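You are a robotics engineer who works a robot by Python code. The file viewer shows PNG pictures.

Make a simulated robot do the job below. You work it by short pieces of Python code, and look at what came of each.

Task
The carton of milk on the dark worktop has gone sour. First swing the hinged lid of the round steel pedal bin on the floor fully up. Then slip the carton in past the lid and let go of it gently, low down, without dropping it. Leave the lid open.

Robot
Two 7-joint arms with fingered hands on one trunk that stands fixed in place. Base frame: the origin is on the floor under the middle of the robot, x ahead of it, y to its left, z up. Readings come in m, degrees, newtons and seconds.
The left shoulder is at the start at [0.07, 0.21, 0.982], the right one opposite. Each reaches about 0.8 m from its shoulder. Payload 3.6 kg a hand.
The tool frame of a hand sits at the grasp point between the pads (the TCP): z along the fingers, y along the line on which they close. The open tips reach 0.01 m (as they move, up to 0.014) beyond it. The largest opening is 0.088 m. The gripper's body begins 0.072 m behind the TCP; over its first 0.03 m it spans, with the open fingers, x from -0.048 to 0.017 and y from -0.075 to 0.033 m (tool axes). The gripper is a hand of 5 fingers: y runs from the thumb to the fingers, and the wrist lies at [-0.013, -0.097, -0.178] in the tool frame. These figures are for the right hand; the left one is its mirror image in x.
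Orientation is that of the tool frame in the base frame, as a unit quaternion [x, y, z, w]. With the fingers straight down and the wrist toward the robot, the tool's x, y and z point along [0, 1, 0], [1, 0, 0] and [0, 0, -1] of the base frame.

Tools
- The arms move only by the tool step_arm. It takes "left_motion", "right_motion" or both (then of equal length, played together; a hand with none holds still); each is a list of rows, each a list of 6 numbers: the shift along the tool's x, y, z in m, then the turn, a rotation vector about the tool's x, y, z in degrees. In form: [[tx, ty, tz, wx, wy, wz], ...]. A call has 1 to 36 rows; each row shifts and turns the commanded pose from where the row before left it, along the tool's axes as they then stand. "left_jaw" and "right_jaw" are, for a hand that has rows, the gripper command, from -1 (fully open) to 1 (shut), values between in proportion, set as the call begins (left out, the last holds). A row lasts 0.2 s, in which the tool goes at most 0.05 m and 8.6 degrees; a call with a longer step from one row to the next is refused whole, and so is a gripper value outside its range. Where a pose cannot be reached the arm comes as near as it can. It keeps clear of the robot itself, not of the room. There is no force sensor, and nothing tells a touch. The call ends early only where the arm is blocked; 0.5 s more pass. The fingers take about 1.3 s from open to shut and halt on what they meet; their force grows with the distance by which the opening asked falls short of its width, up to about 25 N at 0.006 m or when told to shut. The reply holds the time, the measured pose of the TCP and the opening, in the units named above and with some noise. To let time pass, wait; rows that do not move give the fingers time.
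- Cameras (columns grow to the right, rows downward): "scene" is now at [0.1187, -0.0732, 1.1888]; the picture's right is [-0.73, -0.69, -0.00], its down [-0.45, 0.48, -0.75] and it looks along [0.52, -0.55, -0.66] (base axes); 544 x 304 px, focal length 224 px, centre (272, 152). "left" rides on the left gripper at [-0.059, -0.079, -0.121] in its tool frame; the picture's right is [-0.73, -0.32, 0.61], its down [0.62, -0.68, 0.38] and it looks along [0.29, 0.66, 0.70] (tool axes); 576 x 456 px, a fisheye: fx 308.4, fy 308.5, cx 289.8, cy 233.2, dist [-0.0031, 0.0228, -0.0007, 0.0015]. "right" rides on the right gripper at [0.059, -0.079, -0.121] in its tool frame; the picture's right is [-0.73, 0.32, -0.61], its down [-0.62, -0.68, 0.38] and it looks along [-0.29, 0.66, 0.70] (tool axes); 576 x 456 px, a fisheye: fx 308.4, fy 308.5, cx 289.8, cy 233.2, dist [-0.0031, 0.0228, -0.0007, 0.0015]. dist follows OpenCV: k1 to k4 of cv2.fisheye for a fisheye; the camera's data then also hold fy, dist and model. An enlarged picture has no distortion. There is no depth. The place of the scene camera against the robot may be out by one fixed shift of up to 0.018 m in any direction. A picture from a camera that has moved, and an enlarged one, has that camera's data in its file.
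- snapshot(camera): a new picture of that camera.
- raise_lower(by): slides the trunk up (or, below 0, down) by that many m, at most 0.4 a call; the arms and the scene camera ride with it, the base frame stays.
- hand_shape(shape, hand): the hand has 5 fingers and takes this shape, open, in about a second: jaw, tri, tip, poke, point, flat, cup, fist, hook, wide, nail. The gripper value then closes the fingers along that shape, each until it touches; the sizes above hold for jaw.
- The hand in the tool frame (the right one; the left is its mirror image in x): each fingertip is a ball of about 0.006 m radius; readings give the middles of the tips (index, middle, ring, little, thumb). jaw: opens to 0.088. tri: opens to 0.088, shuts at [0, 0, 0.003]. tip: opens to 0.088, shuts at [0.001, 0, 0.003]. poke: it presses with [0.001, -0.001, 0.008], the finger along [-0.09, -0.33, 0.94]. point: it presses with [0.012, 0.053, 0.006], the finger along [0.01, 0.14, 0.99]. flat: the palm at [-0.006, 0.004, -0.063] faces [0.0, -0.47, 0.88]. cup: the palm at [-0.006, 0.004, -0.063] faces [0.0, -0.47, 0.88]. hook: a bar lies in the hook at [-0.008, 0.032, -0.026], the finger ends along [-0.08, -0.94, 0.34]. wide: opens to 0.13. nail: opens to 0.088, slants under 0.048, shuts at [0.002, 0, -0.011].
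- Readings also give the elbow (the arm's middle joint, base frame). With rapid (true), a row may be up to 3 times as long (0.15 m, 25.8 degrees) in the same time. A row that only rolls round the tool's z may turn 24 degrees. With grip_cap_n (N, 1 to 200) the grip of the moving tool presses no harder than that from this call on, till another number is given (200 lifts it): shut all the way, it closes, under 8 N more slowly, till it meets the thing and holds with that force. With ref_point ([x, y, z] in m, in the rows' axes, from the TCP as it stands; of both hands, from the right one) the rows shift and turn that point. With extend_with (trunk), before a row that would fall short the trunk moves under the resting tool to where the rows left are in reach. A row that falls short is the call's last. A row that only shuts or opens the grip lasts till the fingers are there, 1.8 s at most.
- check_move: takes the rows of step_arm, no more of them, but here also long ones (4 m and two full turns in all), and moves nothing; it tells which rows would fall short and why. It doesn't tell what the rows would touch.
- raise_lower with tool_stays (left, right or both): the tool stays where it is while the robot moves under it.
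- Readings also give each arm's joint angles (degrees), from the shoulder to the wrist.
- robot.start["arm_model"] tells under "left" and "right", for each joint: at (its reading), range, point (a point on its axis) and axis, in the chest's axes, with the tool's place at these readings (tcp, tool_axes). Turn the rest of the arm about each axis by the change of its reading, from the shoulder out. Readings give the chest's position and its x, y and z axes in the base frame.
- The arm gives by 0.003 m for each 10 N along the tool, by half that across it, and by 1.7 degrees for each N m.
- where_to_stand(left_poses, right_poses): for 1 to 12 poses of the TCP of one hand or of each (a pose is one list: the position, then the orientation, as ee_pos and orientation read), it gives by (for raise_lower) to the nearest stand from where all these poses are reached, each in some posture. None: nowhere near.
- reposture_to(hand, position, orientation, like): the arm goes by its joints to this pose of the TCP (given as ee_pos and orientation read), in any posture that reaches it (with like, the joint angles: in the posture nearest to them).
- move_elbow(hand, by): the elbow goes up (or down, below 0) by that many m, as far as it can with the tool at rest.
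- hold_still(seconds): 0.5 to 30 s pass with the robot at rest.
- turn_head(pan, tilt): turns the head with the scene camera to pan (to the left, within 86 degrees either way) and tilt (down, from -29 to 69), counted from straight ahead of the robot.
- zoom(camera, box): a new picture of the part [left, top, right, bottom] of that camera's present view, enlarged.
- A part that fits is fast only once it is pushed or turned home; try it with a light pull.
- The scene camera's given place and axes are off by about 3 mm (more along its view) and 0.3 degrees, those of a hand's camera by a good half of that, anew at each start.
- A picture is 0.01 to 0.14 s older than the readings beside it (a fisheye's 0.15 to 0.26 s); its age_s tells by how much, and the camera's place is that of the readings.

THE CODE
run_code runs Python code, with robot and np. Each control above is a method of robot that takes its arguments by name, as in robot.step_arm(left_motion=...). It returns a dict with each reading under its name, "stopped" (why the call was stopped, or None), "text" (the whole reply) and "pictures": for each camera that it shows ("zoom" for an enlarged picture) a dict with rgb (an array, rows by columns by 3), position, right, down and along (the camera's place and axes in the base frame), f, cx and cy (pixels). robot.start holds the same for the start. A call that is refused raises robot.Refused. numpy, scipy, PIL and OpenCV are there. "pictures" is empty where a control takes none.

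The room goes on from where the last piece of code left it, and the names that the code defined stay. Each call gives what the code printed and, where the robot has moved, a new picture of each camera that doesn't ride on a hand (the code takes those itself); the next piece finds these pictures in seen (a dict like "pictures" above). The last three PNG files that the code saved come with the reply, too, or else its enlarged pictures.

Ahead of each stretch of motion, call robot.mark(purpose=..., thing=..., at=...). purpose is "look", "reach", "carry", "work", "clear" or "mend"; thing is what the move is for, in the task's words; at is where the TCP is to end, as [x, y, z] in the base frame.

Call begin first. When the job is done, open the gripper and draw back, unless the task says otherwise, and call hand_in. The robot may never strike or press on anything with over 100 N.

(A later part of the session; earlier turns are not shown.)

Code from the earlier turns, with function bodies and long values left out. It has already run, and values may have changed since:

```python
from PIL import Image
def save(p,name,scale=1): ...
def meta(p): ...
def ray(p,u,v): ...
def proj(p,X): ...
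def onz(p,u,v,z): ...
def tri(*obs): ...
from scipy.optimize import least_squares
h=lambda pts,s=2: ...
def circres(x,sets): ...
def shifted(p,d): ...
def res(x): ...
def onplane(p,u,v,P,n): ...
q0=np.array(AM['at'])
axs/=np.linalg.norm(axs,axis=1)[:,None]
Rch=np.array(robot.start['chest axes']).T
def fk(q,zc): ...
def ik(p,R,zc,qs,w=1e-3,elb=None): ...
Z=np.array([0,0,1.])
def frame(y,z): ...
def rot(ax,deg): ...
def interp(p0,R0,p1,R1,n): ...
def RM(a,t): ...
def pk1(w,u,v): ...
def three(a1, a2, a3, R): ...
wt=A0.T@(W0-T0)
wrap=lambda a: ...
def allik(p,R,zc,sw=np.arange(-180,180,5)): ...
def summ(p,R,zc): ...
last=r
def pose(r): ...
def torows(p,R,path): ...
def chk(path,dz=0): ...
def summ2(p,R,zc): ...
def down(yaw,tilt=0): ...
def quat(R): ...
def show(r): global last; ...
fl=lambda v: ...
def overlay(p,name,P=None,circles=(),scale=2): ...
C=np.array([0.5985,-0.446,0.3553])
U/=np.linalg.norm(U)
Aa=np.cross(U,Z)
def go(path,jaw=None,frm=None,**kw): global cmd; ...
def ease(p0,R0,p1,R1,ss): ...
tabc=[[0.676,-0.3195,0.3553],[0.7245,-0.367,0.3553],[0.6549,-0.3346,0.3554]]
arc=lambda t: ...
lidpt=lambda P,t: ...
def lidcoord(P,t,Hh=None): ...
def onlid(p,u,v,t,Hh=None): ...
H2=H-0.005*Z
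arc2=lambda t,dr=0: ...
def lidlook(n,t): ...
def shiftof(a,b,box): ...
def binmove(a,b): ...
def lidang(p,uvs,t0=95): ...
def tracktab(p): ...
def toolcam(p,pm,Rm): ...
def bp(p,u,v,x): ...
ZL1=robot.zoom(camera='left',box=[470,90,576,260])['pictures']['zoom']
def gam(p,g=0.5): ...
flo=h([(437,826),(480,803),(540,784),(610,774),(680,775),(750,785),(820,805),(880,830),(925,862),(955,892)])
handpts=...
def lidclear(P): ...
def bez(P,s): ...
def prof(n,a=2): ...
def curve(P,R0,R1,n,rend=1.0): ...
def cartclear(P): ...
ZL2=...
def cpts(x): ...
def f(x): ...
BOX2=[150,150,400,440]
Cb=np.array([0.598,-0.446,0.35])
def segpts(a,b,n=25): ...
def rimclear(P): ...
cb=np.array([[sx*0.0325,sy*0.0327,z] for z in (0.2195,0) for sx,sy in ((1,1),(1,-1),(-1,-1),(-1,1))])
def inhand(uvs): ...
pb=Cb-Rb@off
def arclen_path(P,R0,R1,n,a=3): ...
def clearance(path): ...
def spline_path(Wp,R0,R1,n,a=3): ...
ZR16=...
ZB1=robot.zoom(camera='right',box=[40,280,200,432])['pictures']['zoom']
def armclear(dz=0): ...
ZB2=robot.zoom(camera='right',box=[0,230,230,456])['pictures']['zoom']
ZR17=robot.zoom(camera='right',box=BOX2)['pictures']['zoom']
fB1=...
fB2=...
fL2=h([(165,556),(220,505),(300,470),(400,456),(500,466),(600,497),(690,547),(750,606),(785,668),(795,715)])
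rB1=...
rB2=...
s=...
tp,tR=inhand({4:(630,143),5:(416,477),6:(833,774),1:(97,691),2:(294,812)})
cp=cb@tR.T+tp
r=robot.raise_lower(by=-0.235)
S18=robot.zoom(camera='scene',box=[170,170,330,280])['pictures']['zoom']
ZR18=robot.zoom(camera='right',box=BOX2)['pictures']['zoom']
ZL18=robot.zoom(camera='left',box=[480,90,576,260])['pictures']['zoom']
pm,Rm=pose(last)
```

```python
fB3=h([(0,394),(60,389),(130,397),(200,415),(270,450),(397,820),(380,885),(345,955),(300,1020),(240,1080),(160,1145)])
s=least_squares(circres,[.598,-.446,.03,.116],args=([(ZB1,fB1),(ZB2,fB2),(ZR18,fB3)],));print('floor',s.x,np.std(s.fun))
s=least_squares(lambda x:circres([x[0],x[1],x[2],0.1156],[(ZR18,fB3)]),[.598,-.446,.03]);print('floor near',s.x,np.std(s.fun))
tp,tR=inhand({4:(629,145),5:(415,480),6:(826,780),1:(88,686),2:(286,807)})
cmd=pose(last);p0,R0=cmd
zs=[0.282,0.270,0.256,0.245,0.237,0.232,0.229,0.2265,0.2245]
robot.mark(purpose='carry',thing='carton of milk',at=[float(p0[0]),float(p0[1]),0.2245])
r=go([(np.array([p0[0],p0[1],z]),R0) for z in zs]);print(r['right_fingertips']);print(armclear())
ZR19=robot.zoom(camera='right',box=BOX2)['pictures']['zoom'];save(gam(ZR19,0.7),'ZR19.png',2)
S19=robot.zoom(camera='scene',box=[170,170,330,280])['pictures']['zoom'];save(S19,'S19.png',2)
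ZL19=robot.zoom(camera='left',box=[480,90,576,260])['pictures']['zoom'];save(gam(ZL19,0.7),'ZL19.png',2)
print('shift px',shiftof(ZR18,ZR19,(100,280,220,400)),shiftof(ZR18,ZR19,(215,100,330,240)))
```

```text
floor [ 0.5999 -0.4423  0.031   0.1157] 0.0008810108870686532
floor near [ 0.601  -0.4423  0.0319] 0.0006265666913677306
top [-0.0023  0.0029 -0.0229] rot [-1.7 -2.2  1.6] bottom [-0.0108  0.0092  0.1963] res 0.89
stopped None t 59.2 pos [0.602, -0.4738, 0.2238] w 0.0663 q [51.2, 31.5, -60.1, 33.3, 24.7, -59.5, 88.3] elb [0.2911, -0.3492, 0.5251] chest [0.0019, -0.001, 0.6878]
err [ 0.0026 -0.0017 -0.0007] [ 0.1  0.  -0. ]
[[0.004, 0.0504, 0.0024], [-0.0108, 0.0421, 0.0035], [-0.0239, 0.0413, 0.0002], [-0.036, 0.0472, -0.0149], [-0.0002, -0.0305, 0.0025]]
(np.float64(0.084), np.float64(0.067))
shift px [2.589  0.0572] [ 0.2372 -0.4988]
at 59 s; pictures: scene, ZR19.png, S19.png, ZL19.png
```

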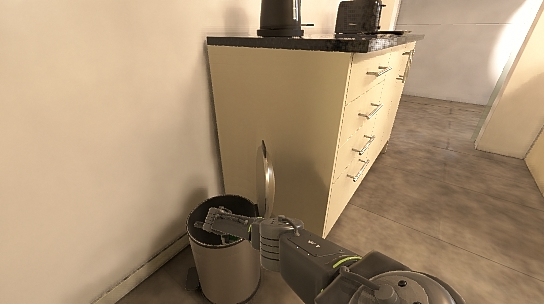

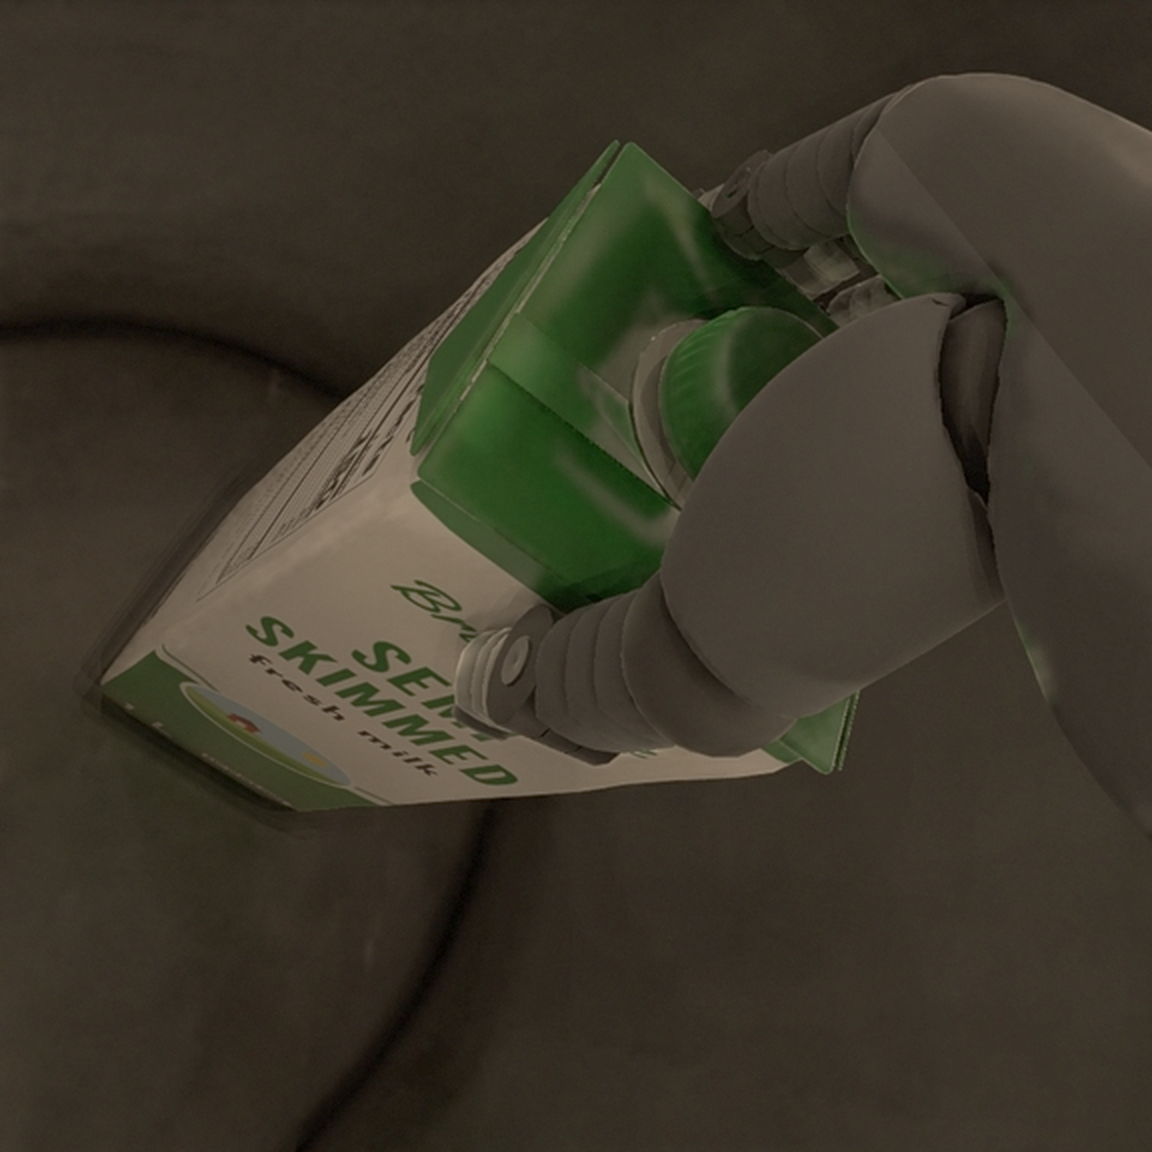

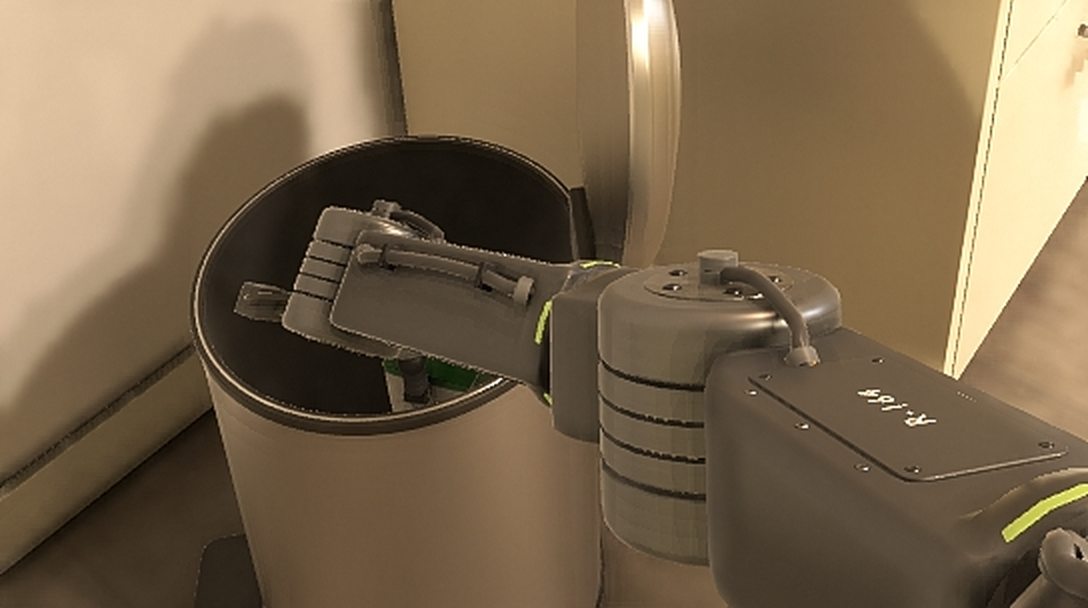

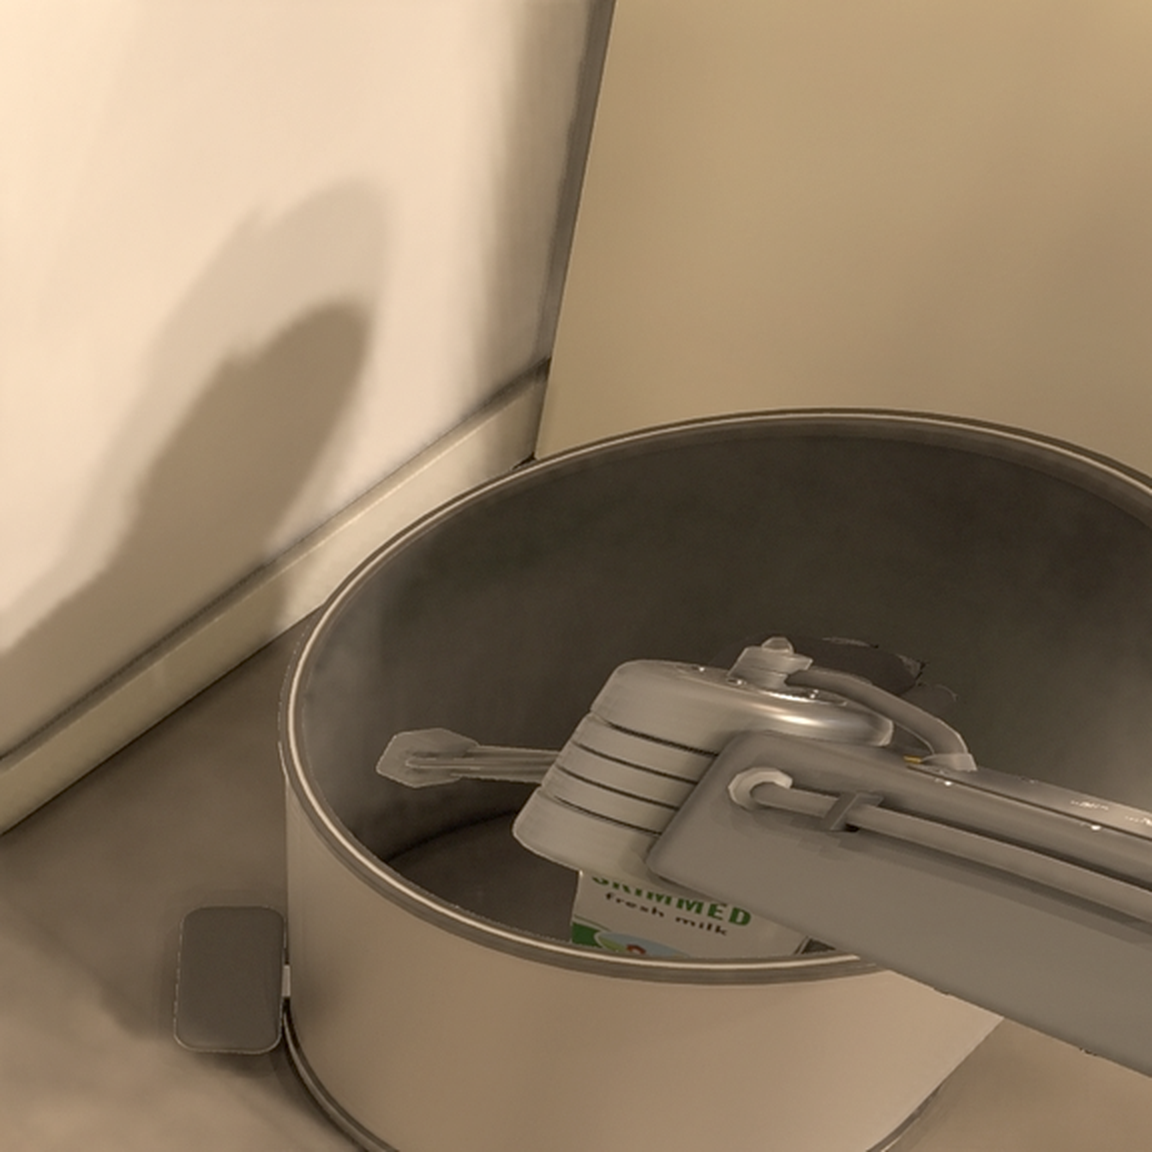

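```python
ZF=robot.zoom(camera='right',box=[130,315,215,390])['pictures']['zoom']
q=dict(ZF);q['rgb']=np.clip(ZF['rgb'].astype(float)*3.5,0,255).astype(np.uint8);save(q,'ZF.png',2)
a=np.clip(ZR18['rgb'][290:430,20:200].astype(float)*3,0,255).astype(np.uint8);b=np.clip(ZR19['rgb'][290:430,20:200].astype(float)*3.5,0,255).astype(np.uint8);c_=np.clip(ZR17['rgb'][290:430,20:200].astype(float)*1.5,0,255).astype(np.uint8)
Image.fromarray(np.hstack([c_,a,b])).resize((540*3,140*3),Image.LANCZOS).save('cmp.png')
fB4=h([(0,335),(80,323),(170,331),(260,358),(345,397),(492,803),(478,880),(445,955),(400,1035),(350,1095),(300,1145)])
s=least_squares(lambda x:circres([x[0],x[1],x[2],0.1156],[(ZR19,fB4)]),[.598,-.446,.03]);print('floor near',s.x,np.std(s.fun))
tp,tR=inhand({4:(629,143),5:(417,476),6:(829,773),1:(98,690),2:(295,811)})
pm,Rm=pose(last);cp=cb@tR.T+tp;print((pm+cp@Rm.T)[:4],'axis',Rm@tR[:,2])
```

```text
floor near [ 0.5997 -0.4458  0.0299] 0.0007145186534465573
top [-0.0023  0.0037 -0.0228] rot [-1.6 -2.9  1.5] bottom [-0.0136  0.0096  0.1963] res 0.73
[[ 0.6326 -0.5089  0.0267]
 [ 0.6131 -0.4465  0.0249]
 [ 0.5511 -0.4658  0.0283]
 [ 0.5707 -0.5282  0.0302]] axis [-0.0421 -0.0423 -0.9982]
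at 59 s; pictures: ZF.png, cmp.png
```

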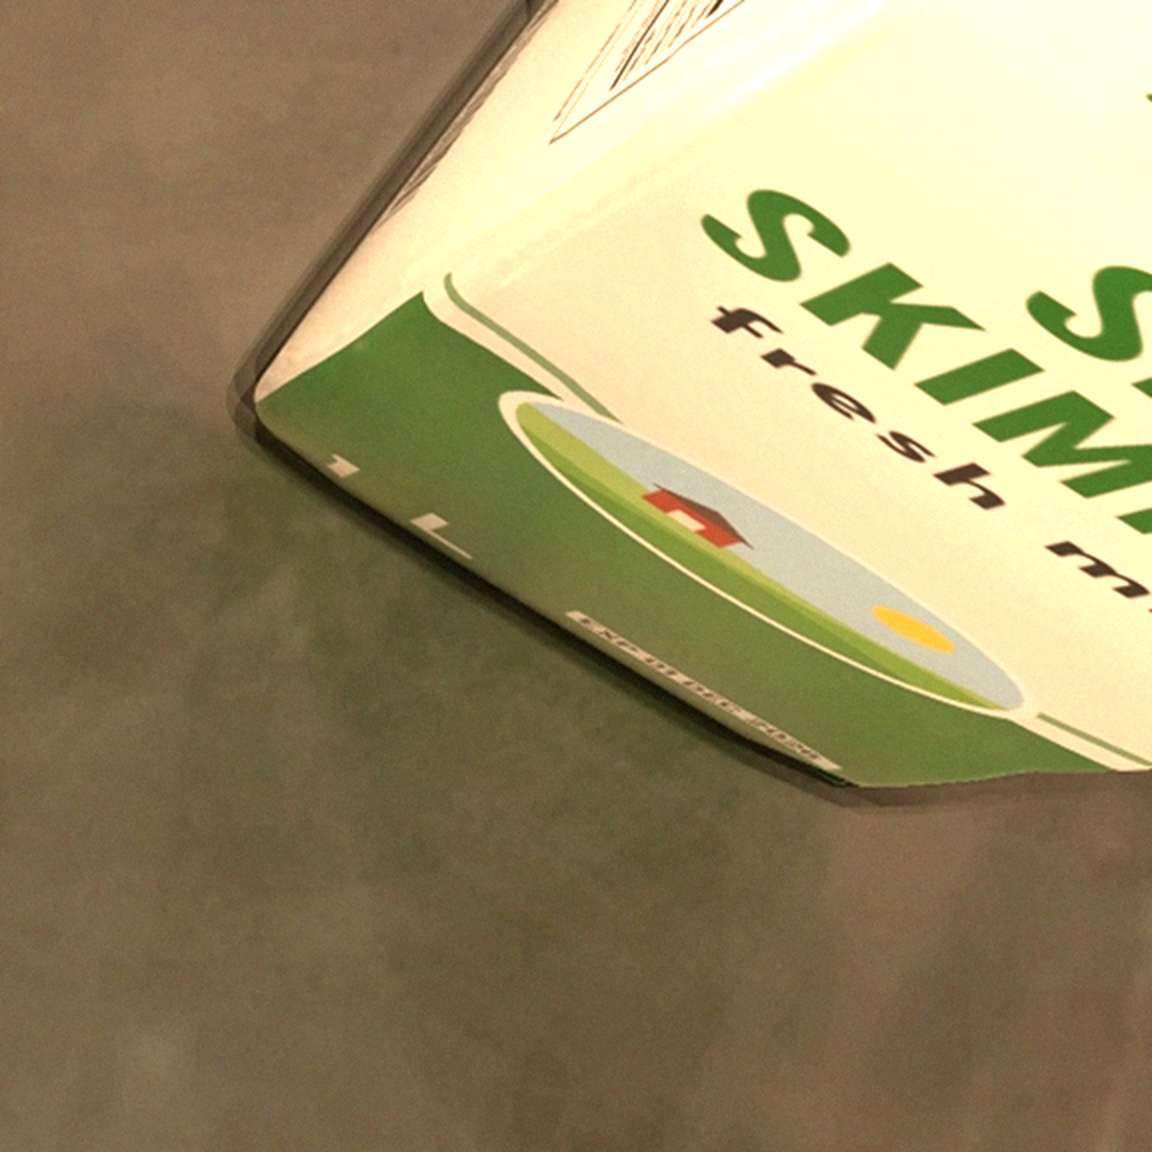

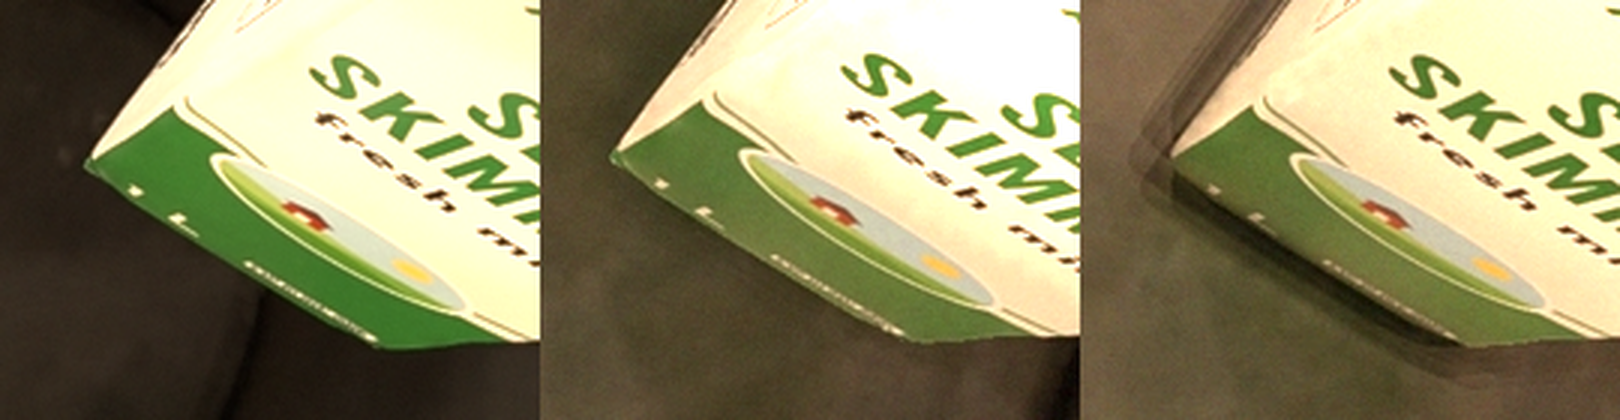

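```python
def axes_at(q):
    R=np.eye(3);out=[]
    for i in range(7):
        out.append(Rch@R@axs[i]);R=R@RM(axs[i],np.radians(q[i]-q0[i]))
    return out
def wristclear(dz=0,dxy=np.zeros(3)):
    q=np.array(last['right_joint angles']);ax=axes_at(q);pm,Rm=pose(last);W=pm+Rm@wt-dz*Z+dxy
    a6=ax[5];f_=-ax[4] if ax[4]@(np.array(last['right_elbow'])-W)<0 else ax[4];s_=np.cross(a6,f_)
    cyl=np.array([W+h_*a6+0.036*(np.cos(t)*f_+np.sin(t)*s_) for h_ in np.linspace(-0.044,0.044,5) for t in np.linspace(0,6.28,40)])
    box=np.array([W+l*f_+h_*a6+w_*s_ for l in np.linspace(0.02,0.2,30) for h_ in np.linspace(-0.036,0.036,5) for w_ in np.linspace(-0.036,0.036,5)])
    return round(rimclear(cyl),4),round(rimclear(box),4),round(cyl[:,2].min(),3),round(lidclear(box),3)
for dz in (0,0.005,0.01,0.02): print(dz,wristclear(dz))
pm,Rm=pose(last);print(robot.check_move(right_motion=torows(pm,Rm,[(pm-d*Z,Rm) for d in (0.005,0.01,0.015,0.02)]))['text'][:200])
```

```text
0 (np.float64(0.0142), np.float64(0.0177), np.float64(0.346), np.float64(0.019))
0.005 (np.float64(0.0106), np.float64(0.0131), np.float64(0.341), np.float64(0.02))
0.01 (np.float64(0.0074), np.float64(0.009), np.float64(0.336), np.float64(0.02))
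0.02 (np.float64(0.001), np.float64(0.0014), np.float64(0.326), np.float64(0.021))
every row is in reach
right fingertips at the last pose, as now bent (base frame): [[0.621, -0.519, 0.201], [0.604, -0.517, 0.199], [0.591, -0.52, 0.203], [0.581, -0.53, 0.218], [0.59, -0.444, 0.2]]
at 59 s; pictures: scene
```

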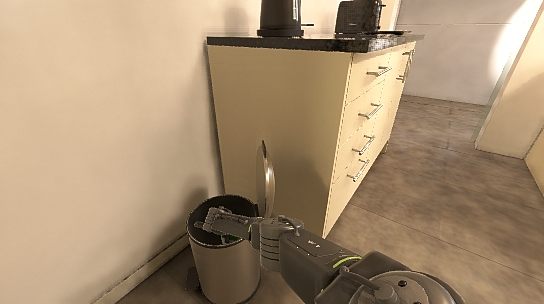

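```python
p0,R0=cmd
robot.mark(purpose='carry',thing='carton of milk',at=fl(p0-0.006*Z))
r=go([(p0-d*Z,R0) for d in (0.002,0.004,0.006)]);print(r['right_fingertips']);print(wristclear())
ZR20=robot.zoom(camera='right',box=BOX2)['pictures']['zoom'];save(gam(ZR20,0.7),'ZR20.png',2)
ZF2=robot.zoom(camera='right',box=[130,315,215,390])['pictures']['zoom']
q=dict(ZF2);q['rgb']=np.clip(ZF2['rgb'].astype(float)*3.5,0,255).astype(np.uint8);save(q,'ZF2.png',2)
print('shift px',shiftof(ZR19,ZR20,(100,280,220,400)),shiftof(ZR19,ZR20,(215,100,330,240)))
```

```text
stopped None t 60.3 pos [0.5995, -0.4733, 0.2217] w 0.055 q [51.5, 30.7, -59.9, 31.4, 24.8, -58.5, 87.5] elb [0.2963, -0.3423, 0.5272] chest [0.0014, -0.0011, 0.6874]
err [ 0.0001 -0.0012  0.0032] [ 0.2  0.  -0. ]
[[0.0039, 0.0494, 0.0016], [-0.0106, 0.0431, 0.0041], [-0.0232, 0.0416, -0.0006], [-0.036, 0.0472, -0.0149], [0.0013, -0.0296, 0.0031]]
(np.float64(0.0116), np.float64(0.015), np.float64(0.345), np.float64(0.022))
shift px [ 0.5973 -4.5885] [ 5.7437 -6.7571]
at 60 s; pictures: scene, ZR20.png, ZF2.png
```

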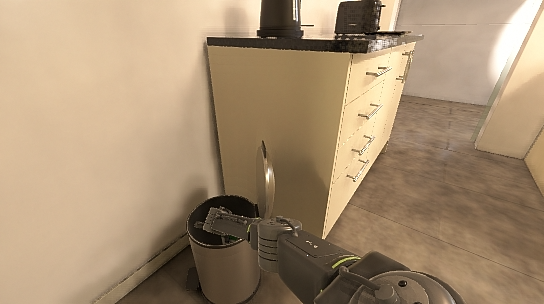

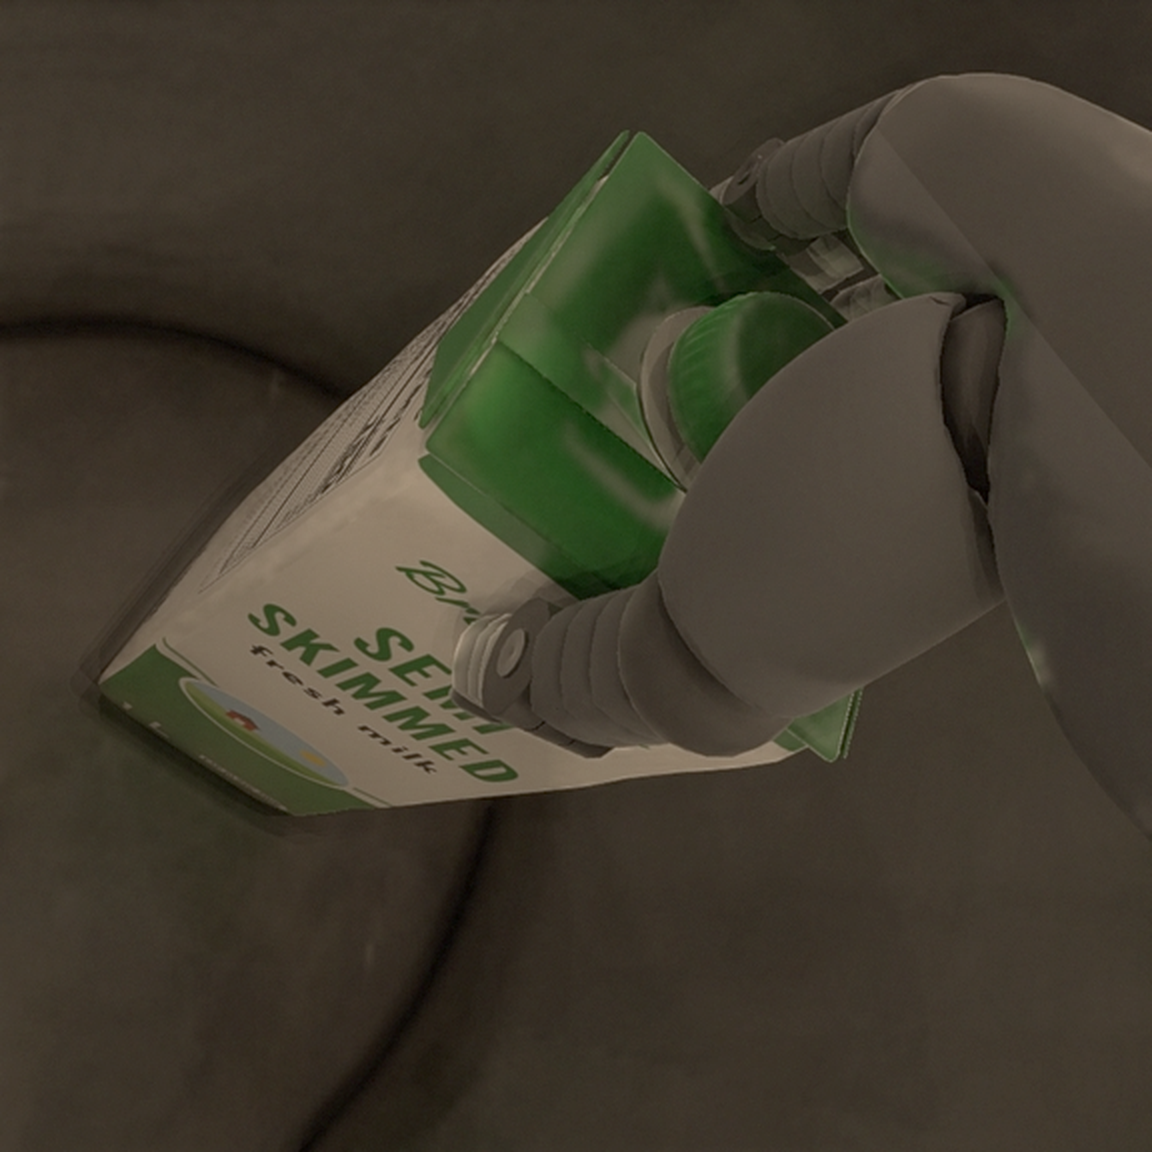

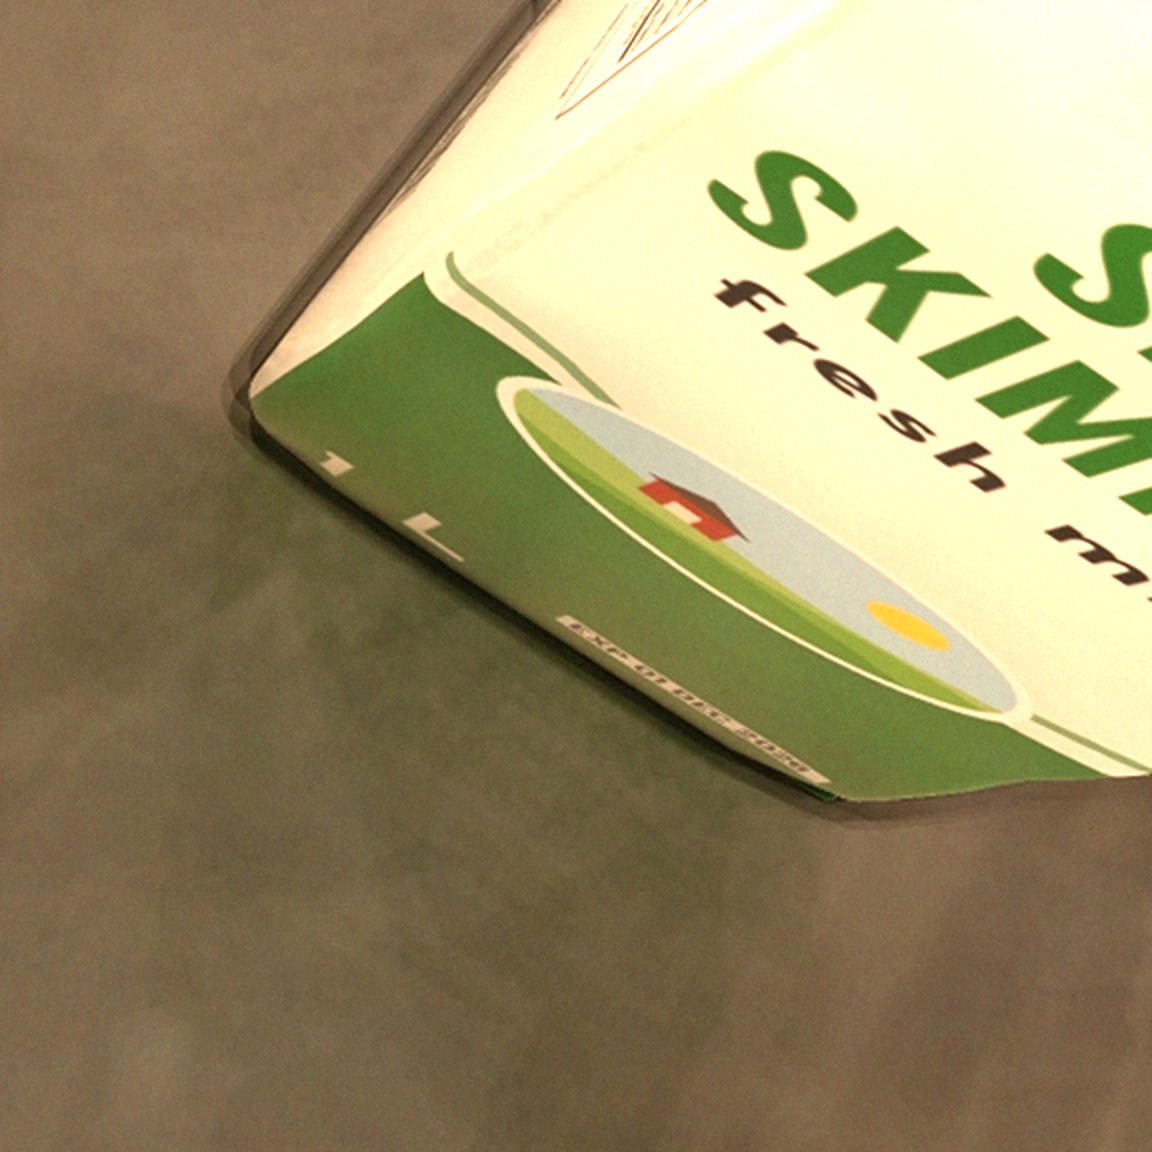

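```python
p0,R0=cmd
robot.mark(purpose='clear',thing='carton of milk',at=fl(p0+0.39*Z))
r=go([(p0+0.001*Z,R0),(p0+0.002*Z,R0)],jaw=-0.2);print(r['right_fingertips'])
r=go([(p0+0.003*Z,R0),(p0+0.004*Z,R0)],jaw=-0.54);print(r['right_fingertips'])
ZR21=robot.zoom(camera='right',box=BOX2)['pictures']['zoom'];save(gam(ZR21,0.7),'ZR21.png',2)
print([wristclear(-d)[3] for d in np.arange(0,0.4,0.03)])
```

```text
stopped None t 61.2 pos [0.5995, -0.4729, 0.2185] w 0.0745 q [51.4, 30.3, -60.1, 30.8, 24.3, -58.2, 88.0] elb [0.2942, -0.3423, 0.5295] chest [0.0023, -0.0016, 0.6891]
err [ 0.0001 -0.0008 -0.002 ] [-0.1 -0.   0. ]
[[0.0043, 0.0547, -0.0009], [-0.0102, 0.0481, 0.0023], [-0.0237, 0.0486, -0.0005], [-0.0356, 0.0497, -0.0177], [0.0012, -0.0354, 0.0019]]
stopped None t 62.3 pos [0.5991, -0.4734, 0.2202] w 0.1104 q [51.3, 30.7, -60.0, 31.5, 24.4, -58.5, 88.0] elb [0.2959, -0.3466, 0.5274] chest [0.0023, -0.0016, 0.6892]
err [-0.0003 -0.0013 -0.0023] [-0.1 -0.   0. ]
[[0.005, 0.0646, -0.0076], [-0.0096, 0.0569, 0.0004], [-0.0229, 0.0576, -0.0044], [-0.0364, 0.0593, -0.0227], [0.0012, -0.0565, -0.0017]]
[np.float64(0.023), np.float64(0.024), np.float64(0.029), np.float64(0.037), np.float64(0.048), np.float64(0.061), np.float64(0.076), np.float64(0.093), np.float64(0.112), np.float64(0.132), np.float64(0.152), np.float64(0.173), np.float64(0.194), np.float64(0.216)]
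at 62 s; pictures: scene, ZR21.png
```

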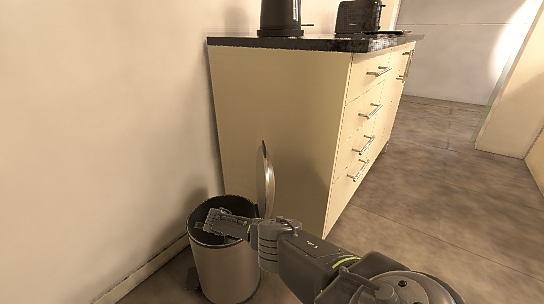

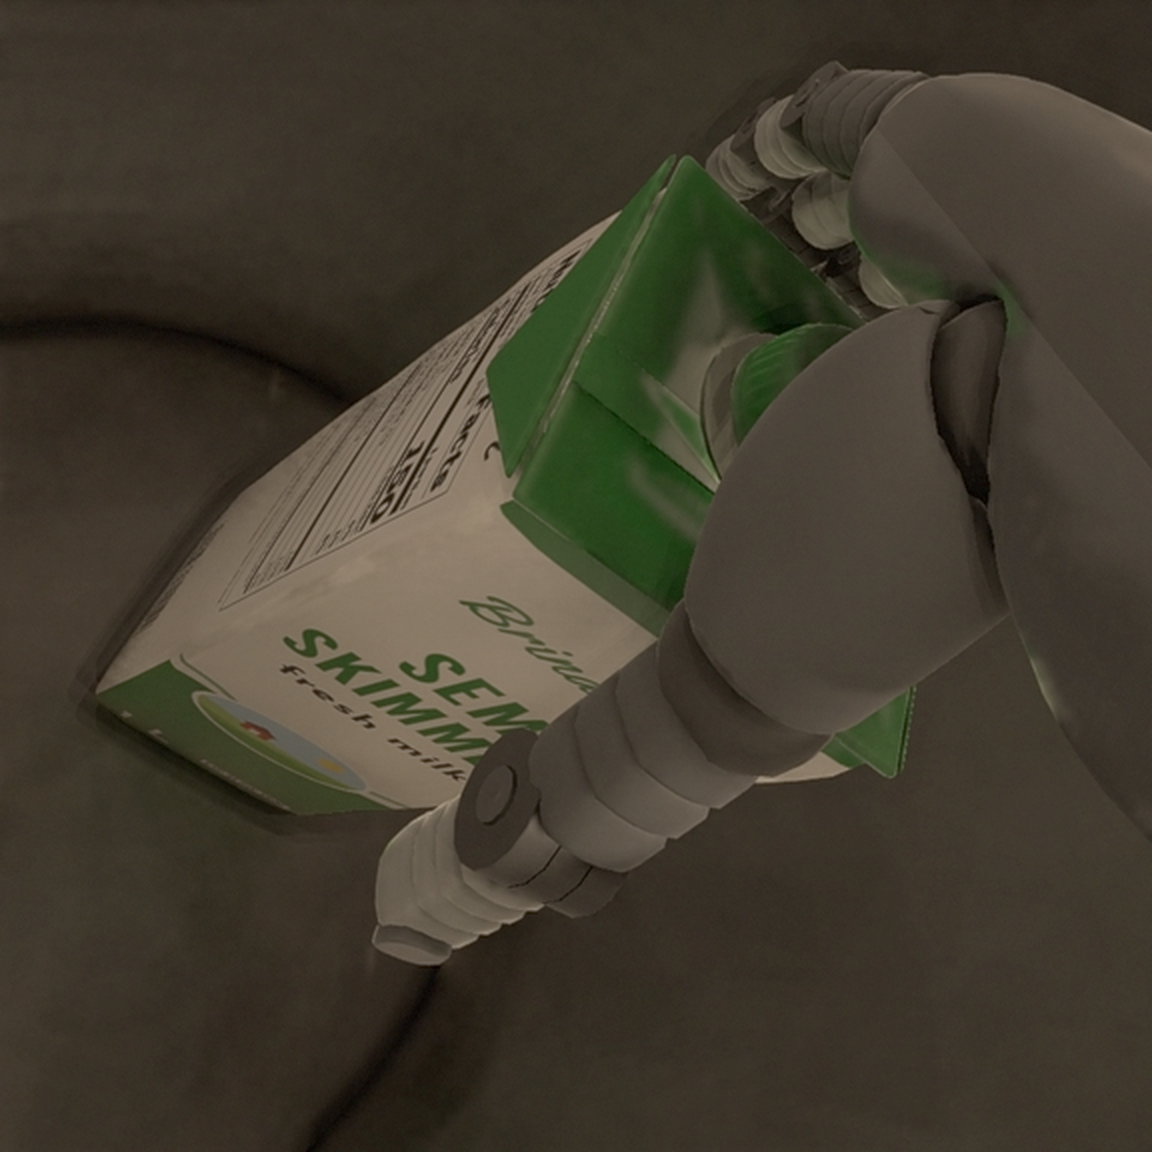

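```python
robot.mark(purpose='clear',thing='carton of milk',at=fl(pose(last)[0]+0.4*Z))
r=robot.raise_lower(by=0.4);show(r)
R22=robot.snapshot(camera='right')['pictures']['right']
Rl=rot(Aa,94.7)
overlay(gam(R22,0.7),'R22.png',[H2+Rl@(np.array(x)-H2) for x in tabc],[(Cb,0.116,U,Aa),(H2+Rl@(C-0.004*Z-H2),0.125,Rl@U,Aa)])
S22=robot.zoom(camera='scene',box=[150,190,330,304])['pictures']['zoom'];save(S22,'S22.png',2)
ZL22=robot.zoom(camera='left',box=[490,170,576,290])['pictures']['zoom'];save(gam(ZL22,0.7),'ZL22.png',2)
pm,Rm=pose(last);print('hand to lid',lidclear(pm+handpts@Rm.T))
```

```text
stopped None t 68.2 pos [0.5992, -0.4745, 0.6188] w 0.1009 q [51.4, 32.3, -61.7, 34.5, 25.7, -59.9, 89.0] elb [0.292, -0.3509, 0.9257] chest [0.004, -0.0007, 1.0826]
hand to lid 0.05678574774404539
at 68 s; pictures: scene, R22.png, S22.png, ZL22.png
```

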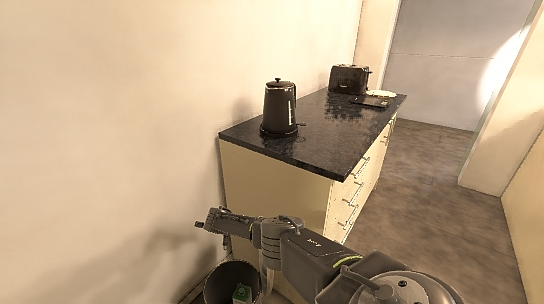

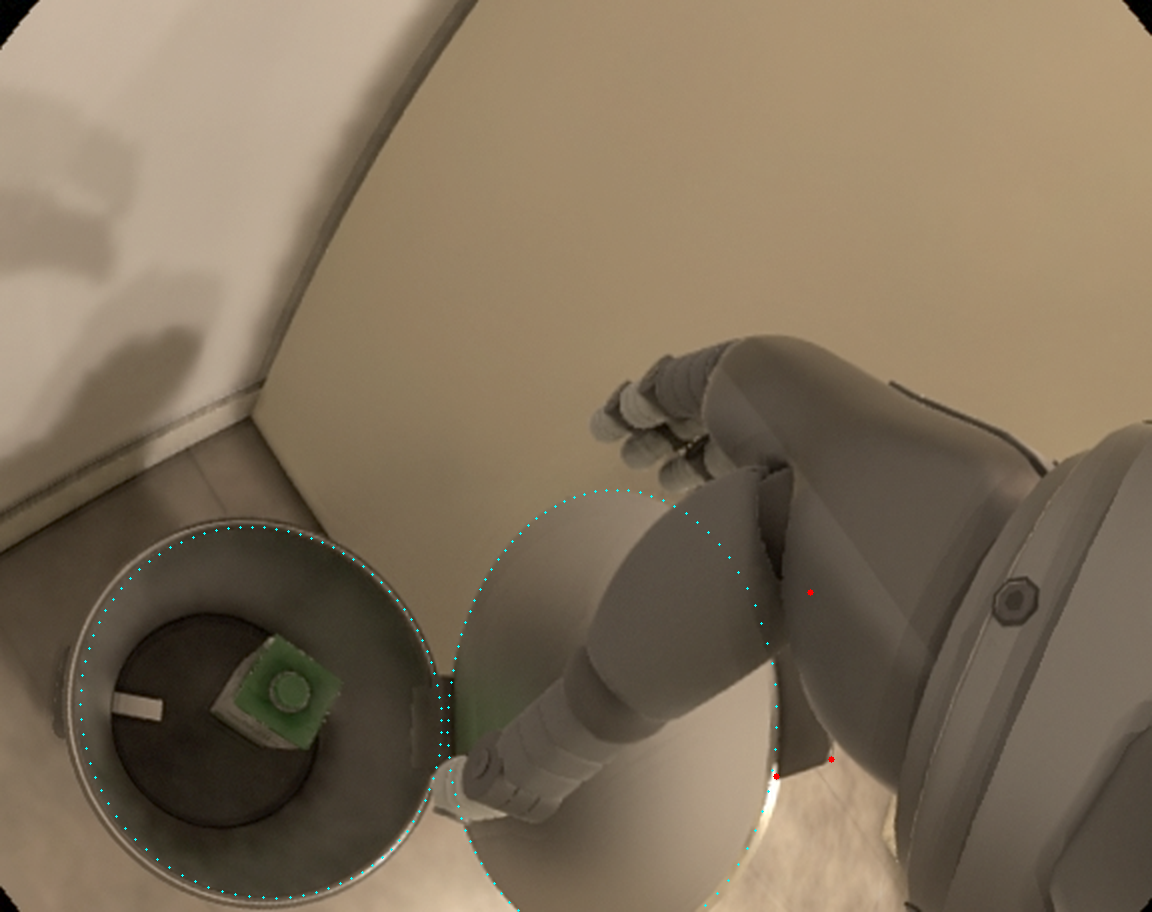

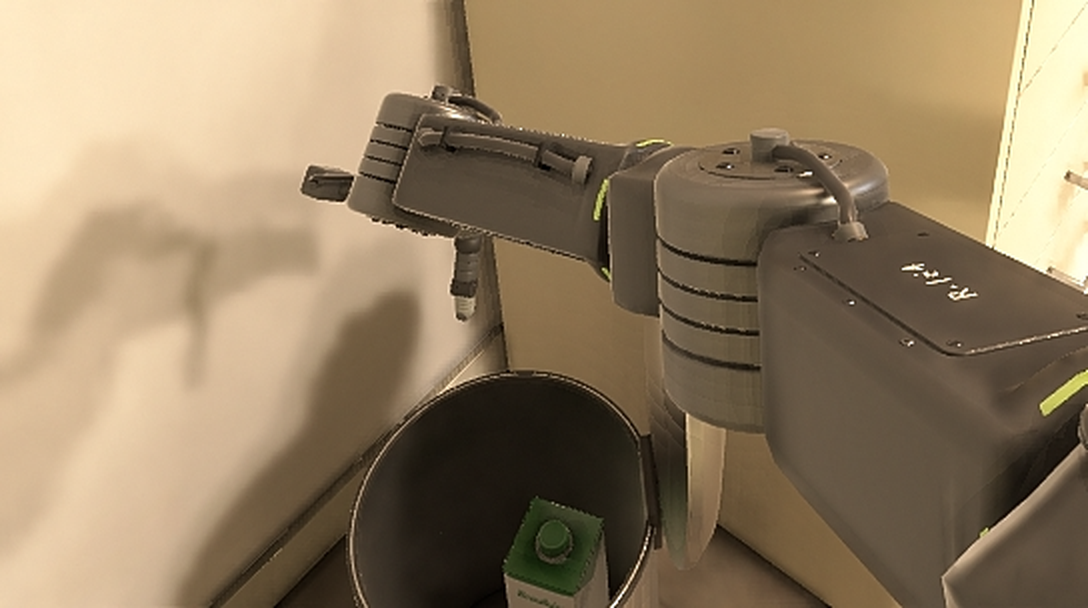

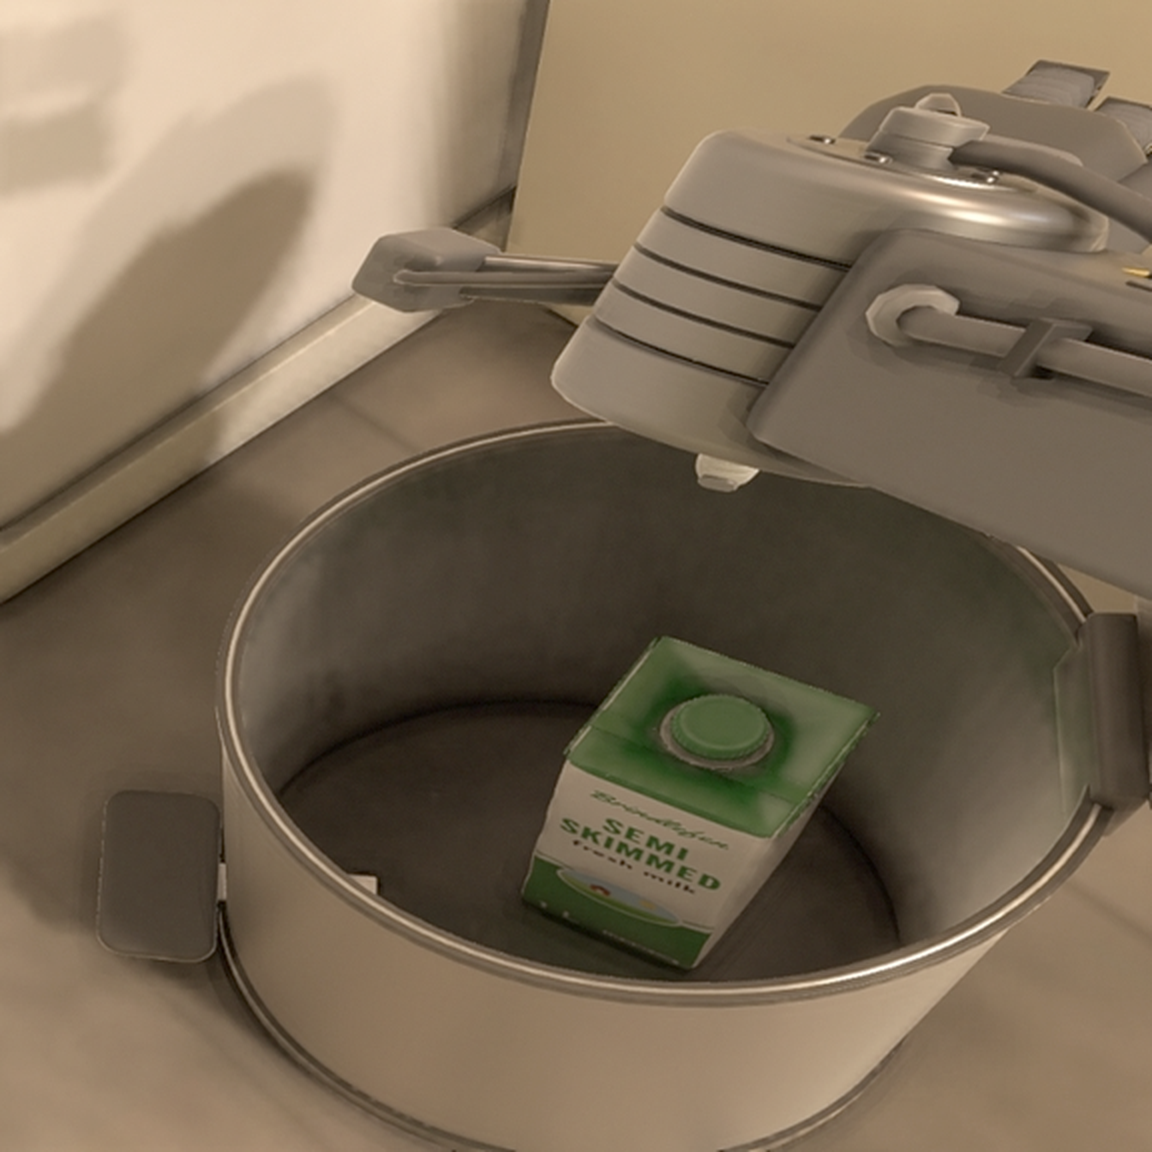

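Request:
hand_in()

```text
Handed in.
```

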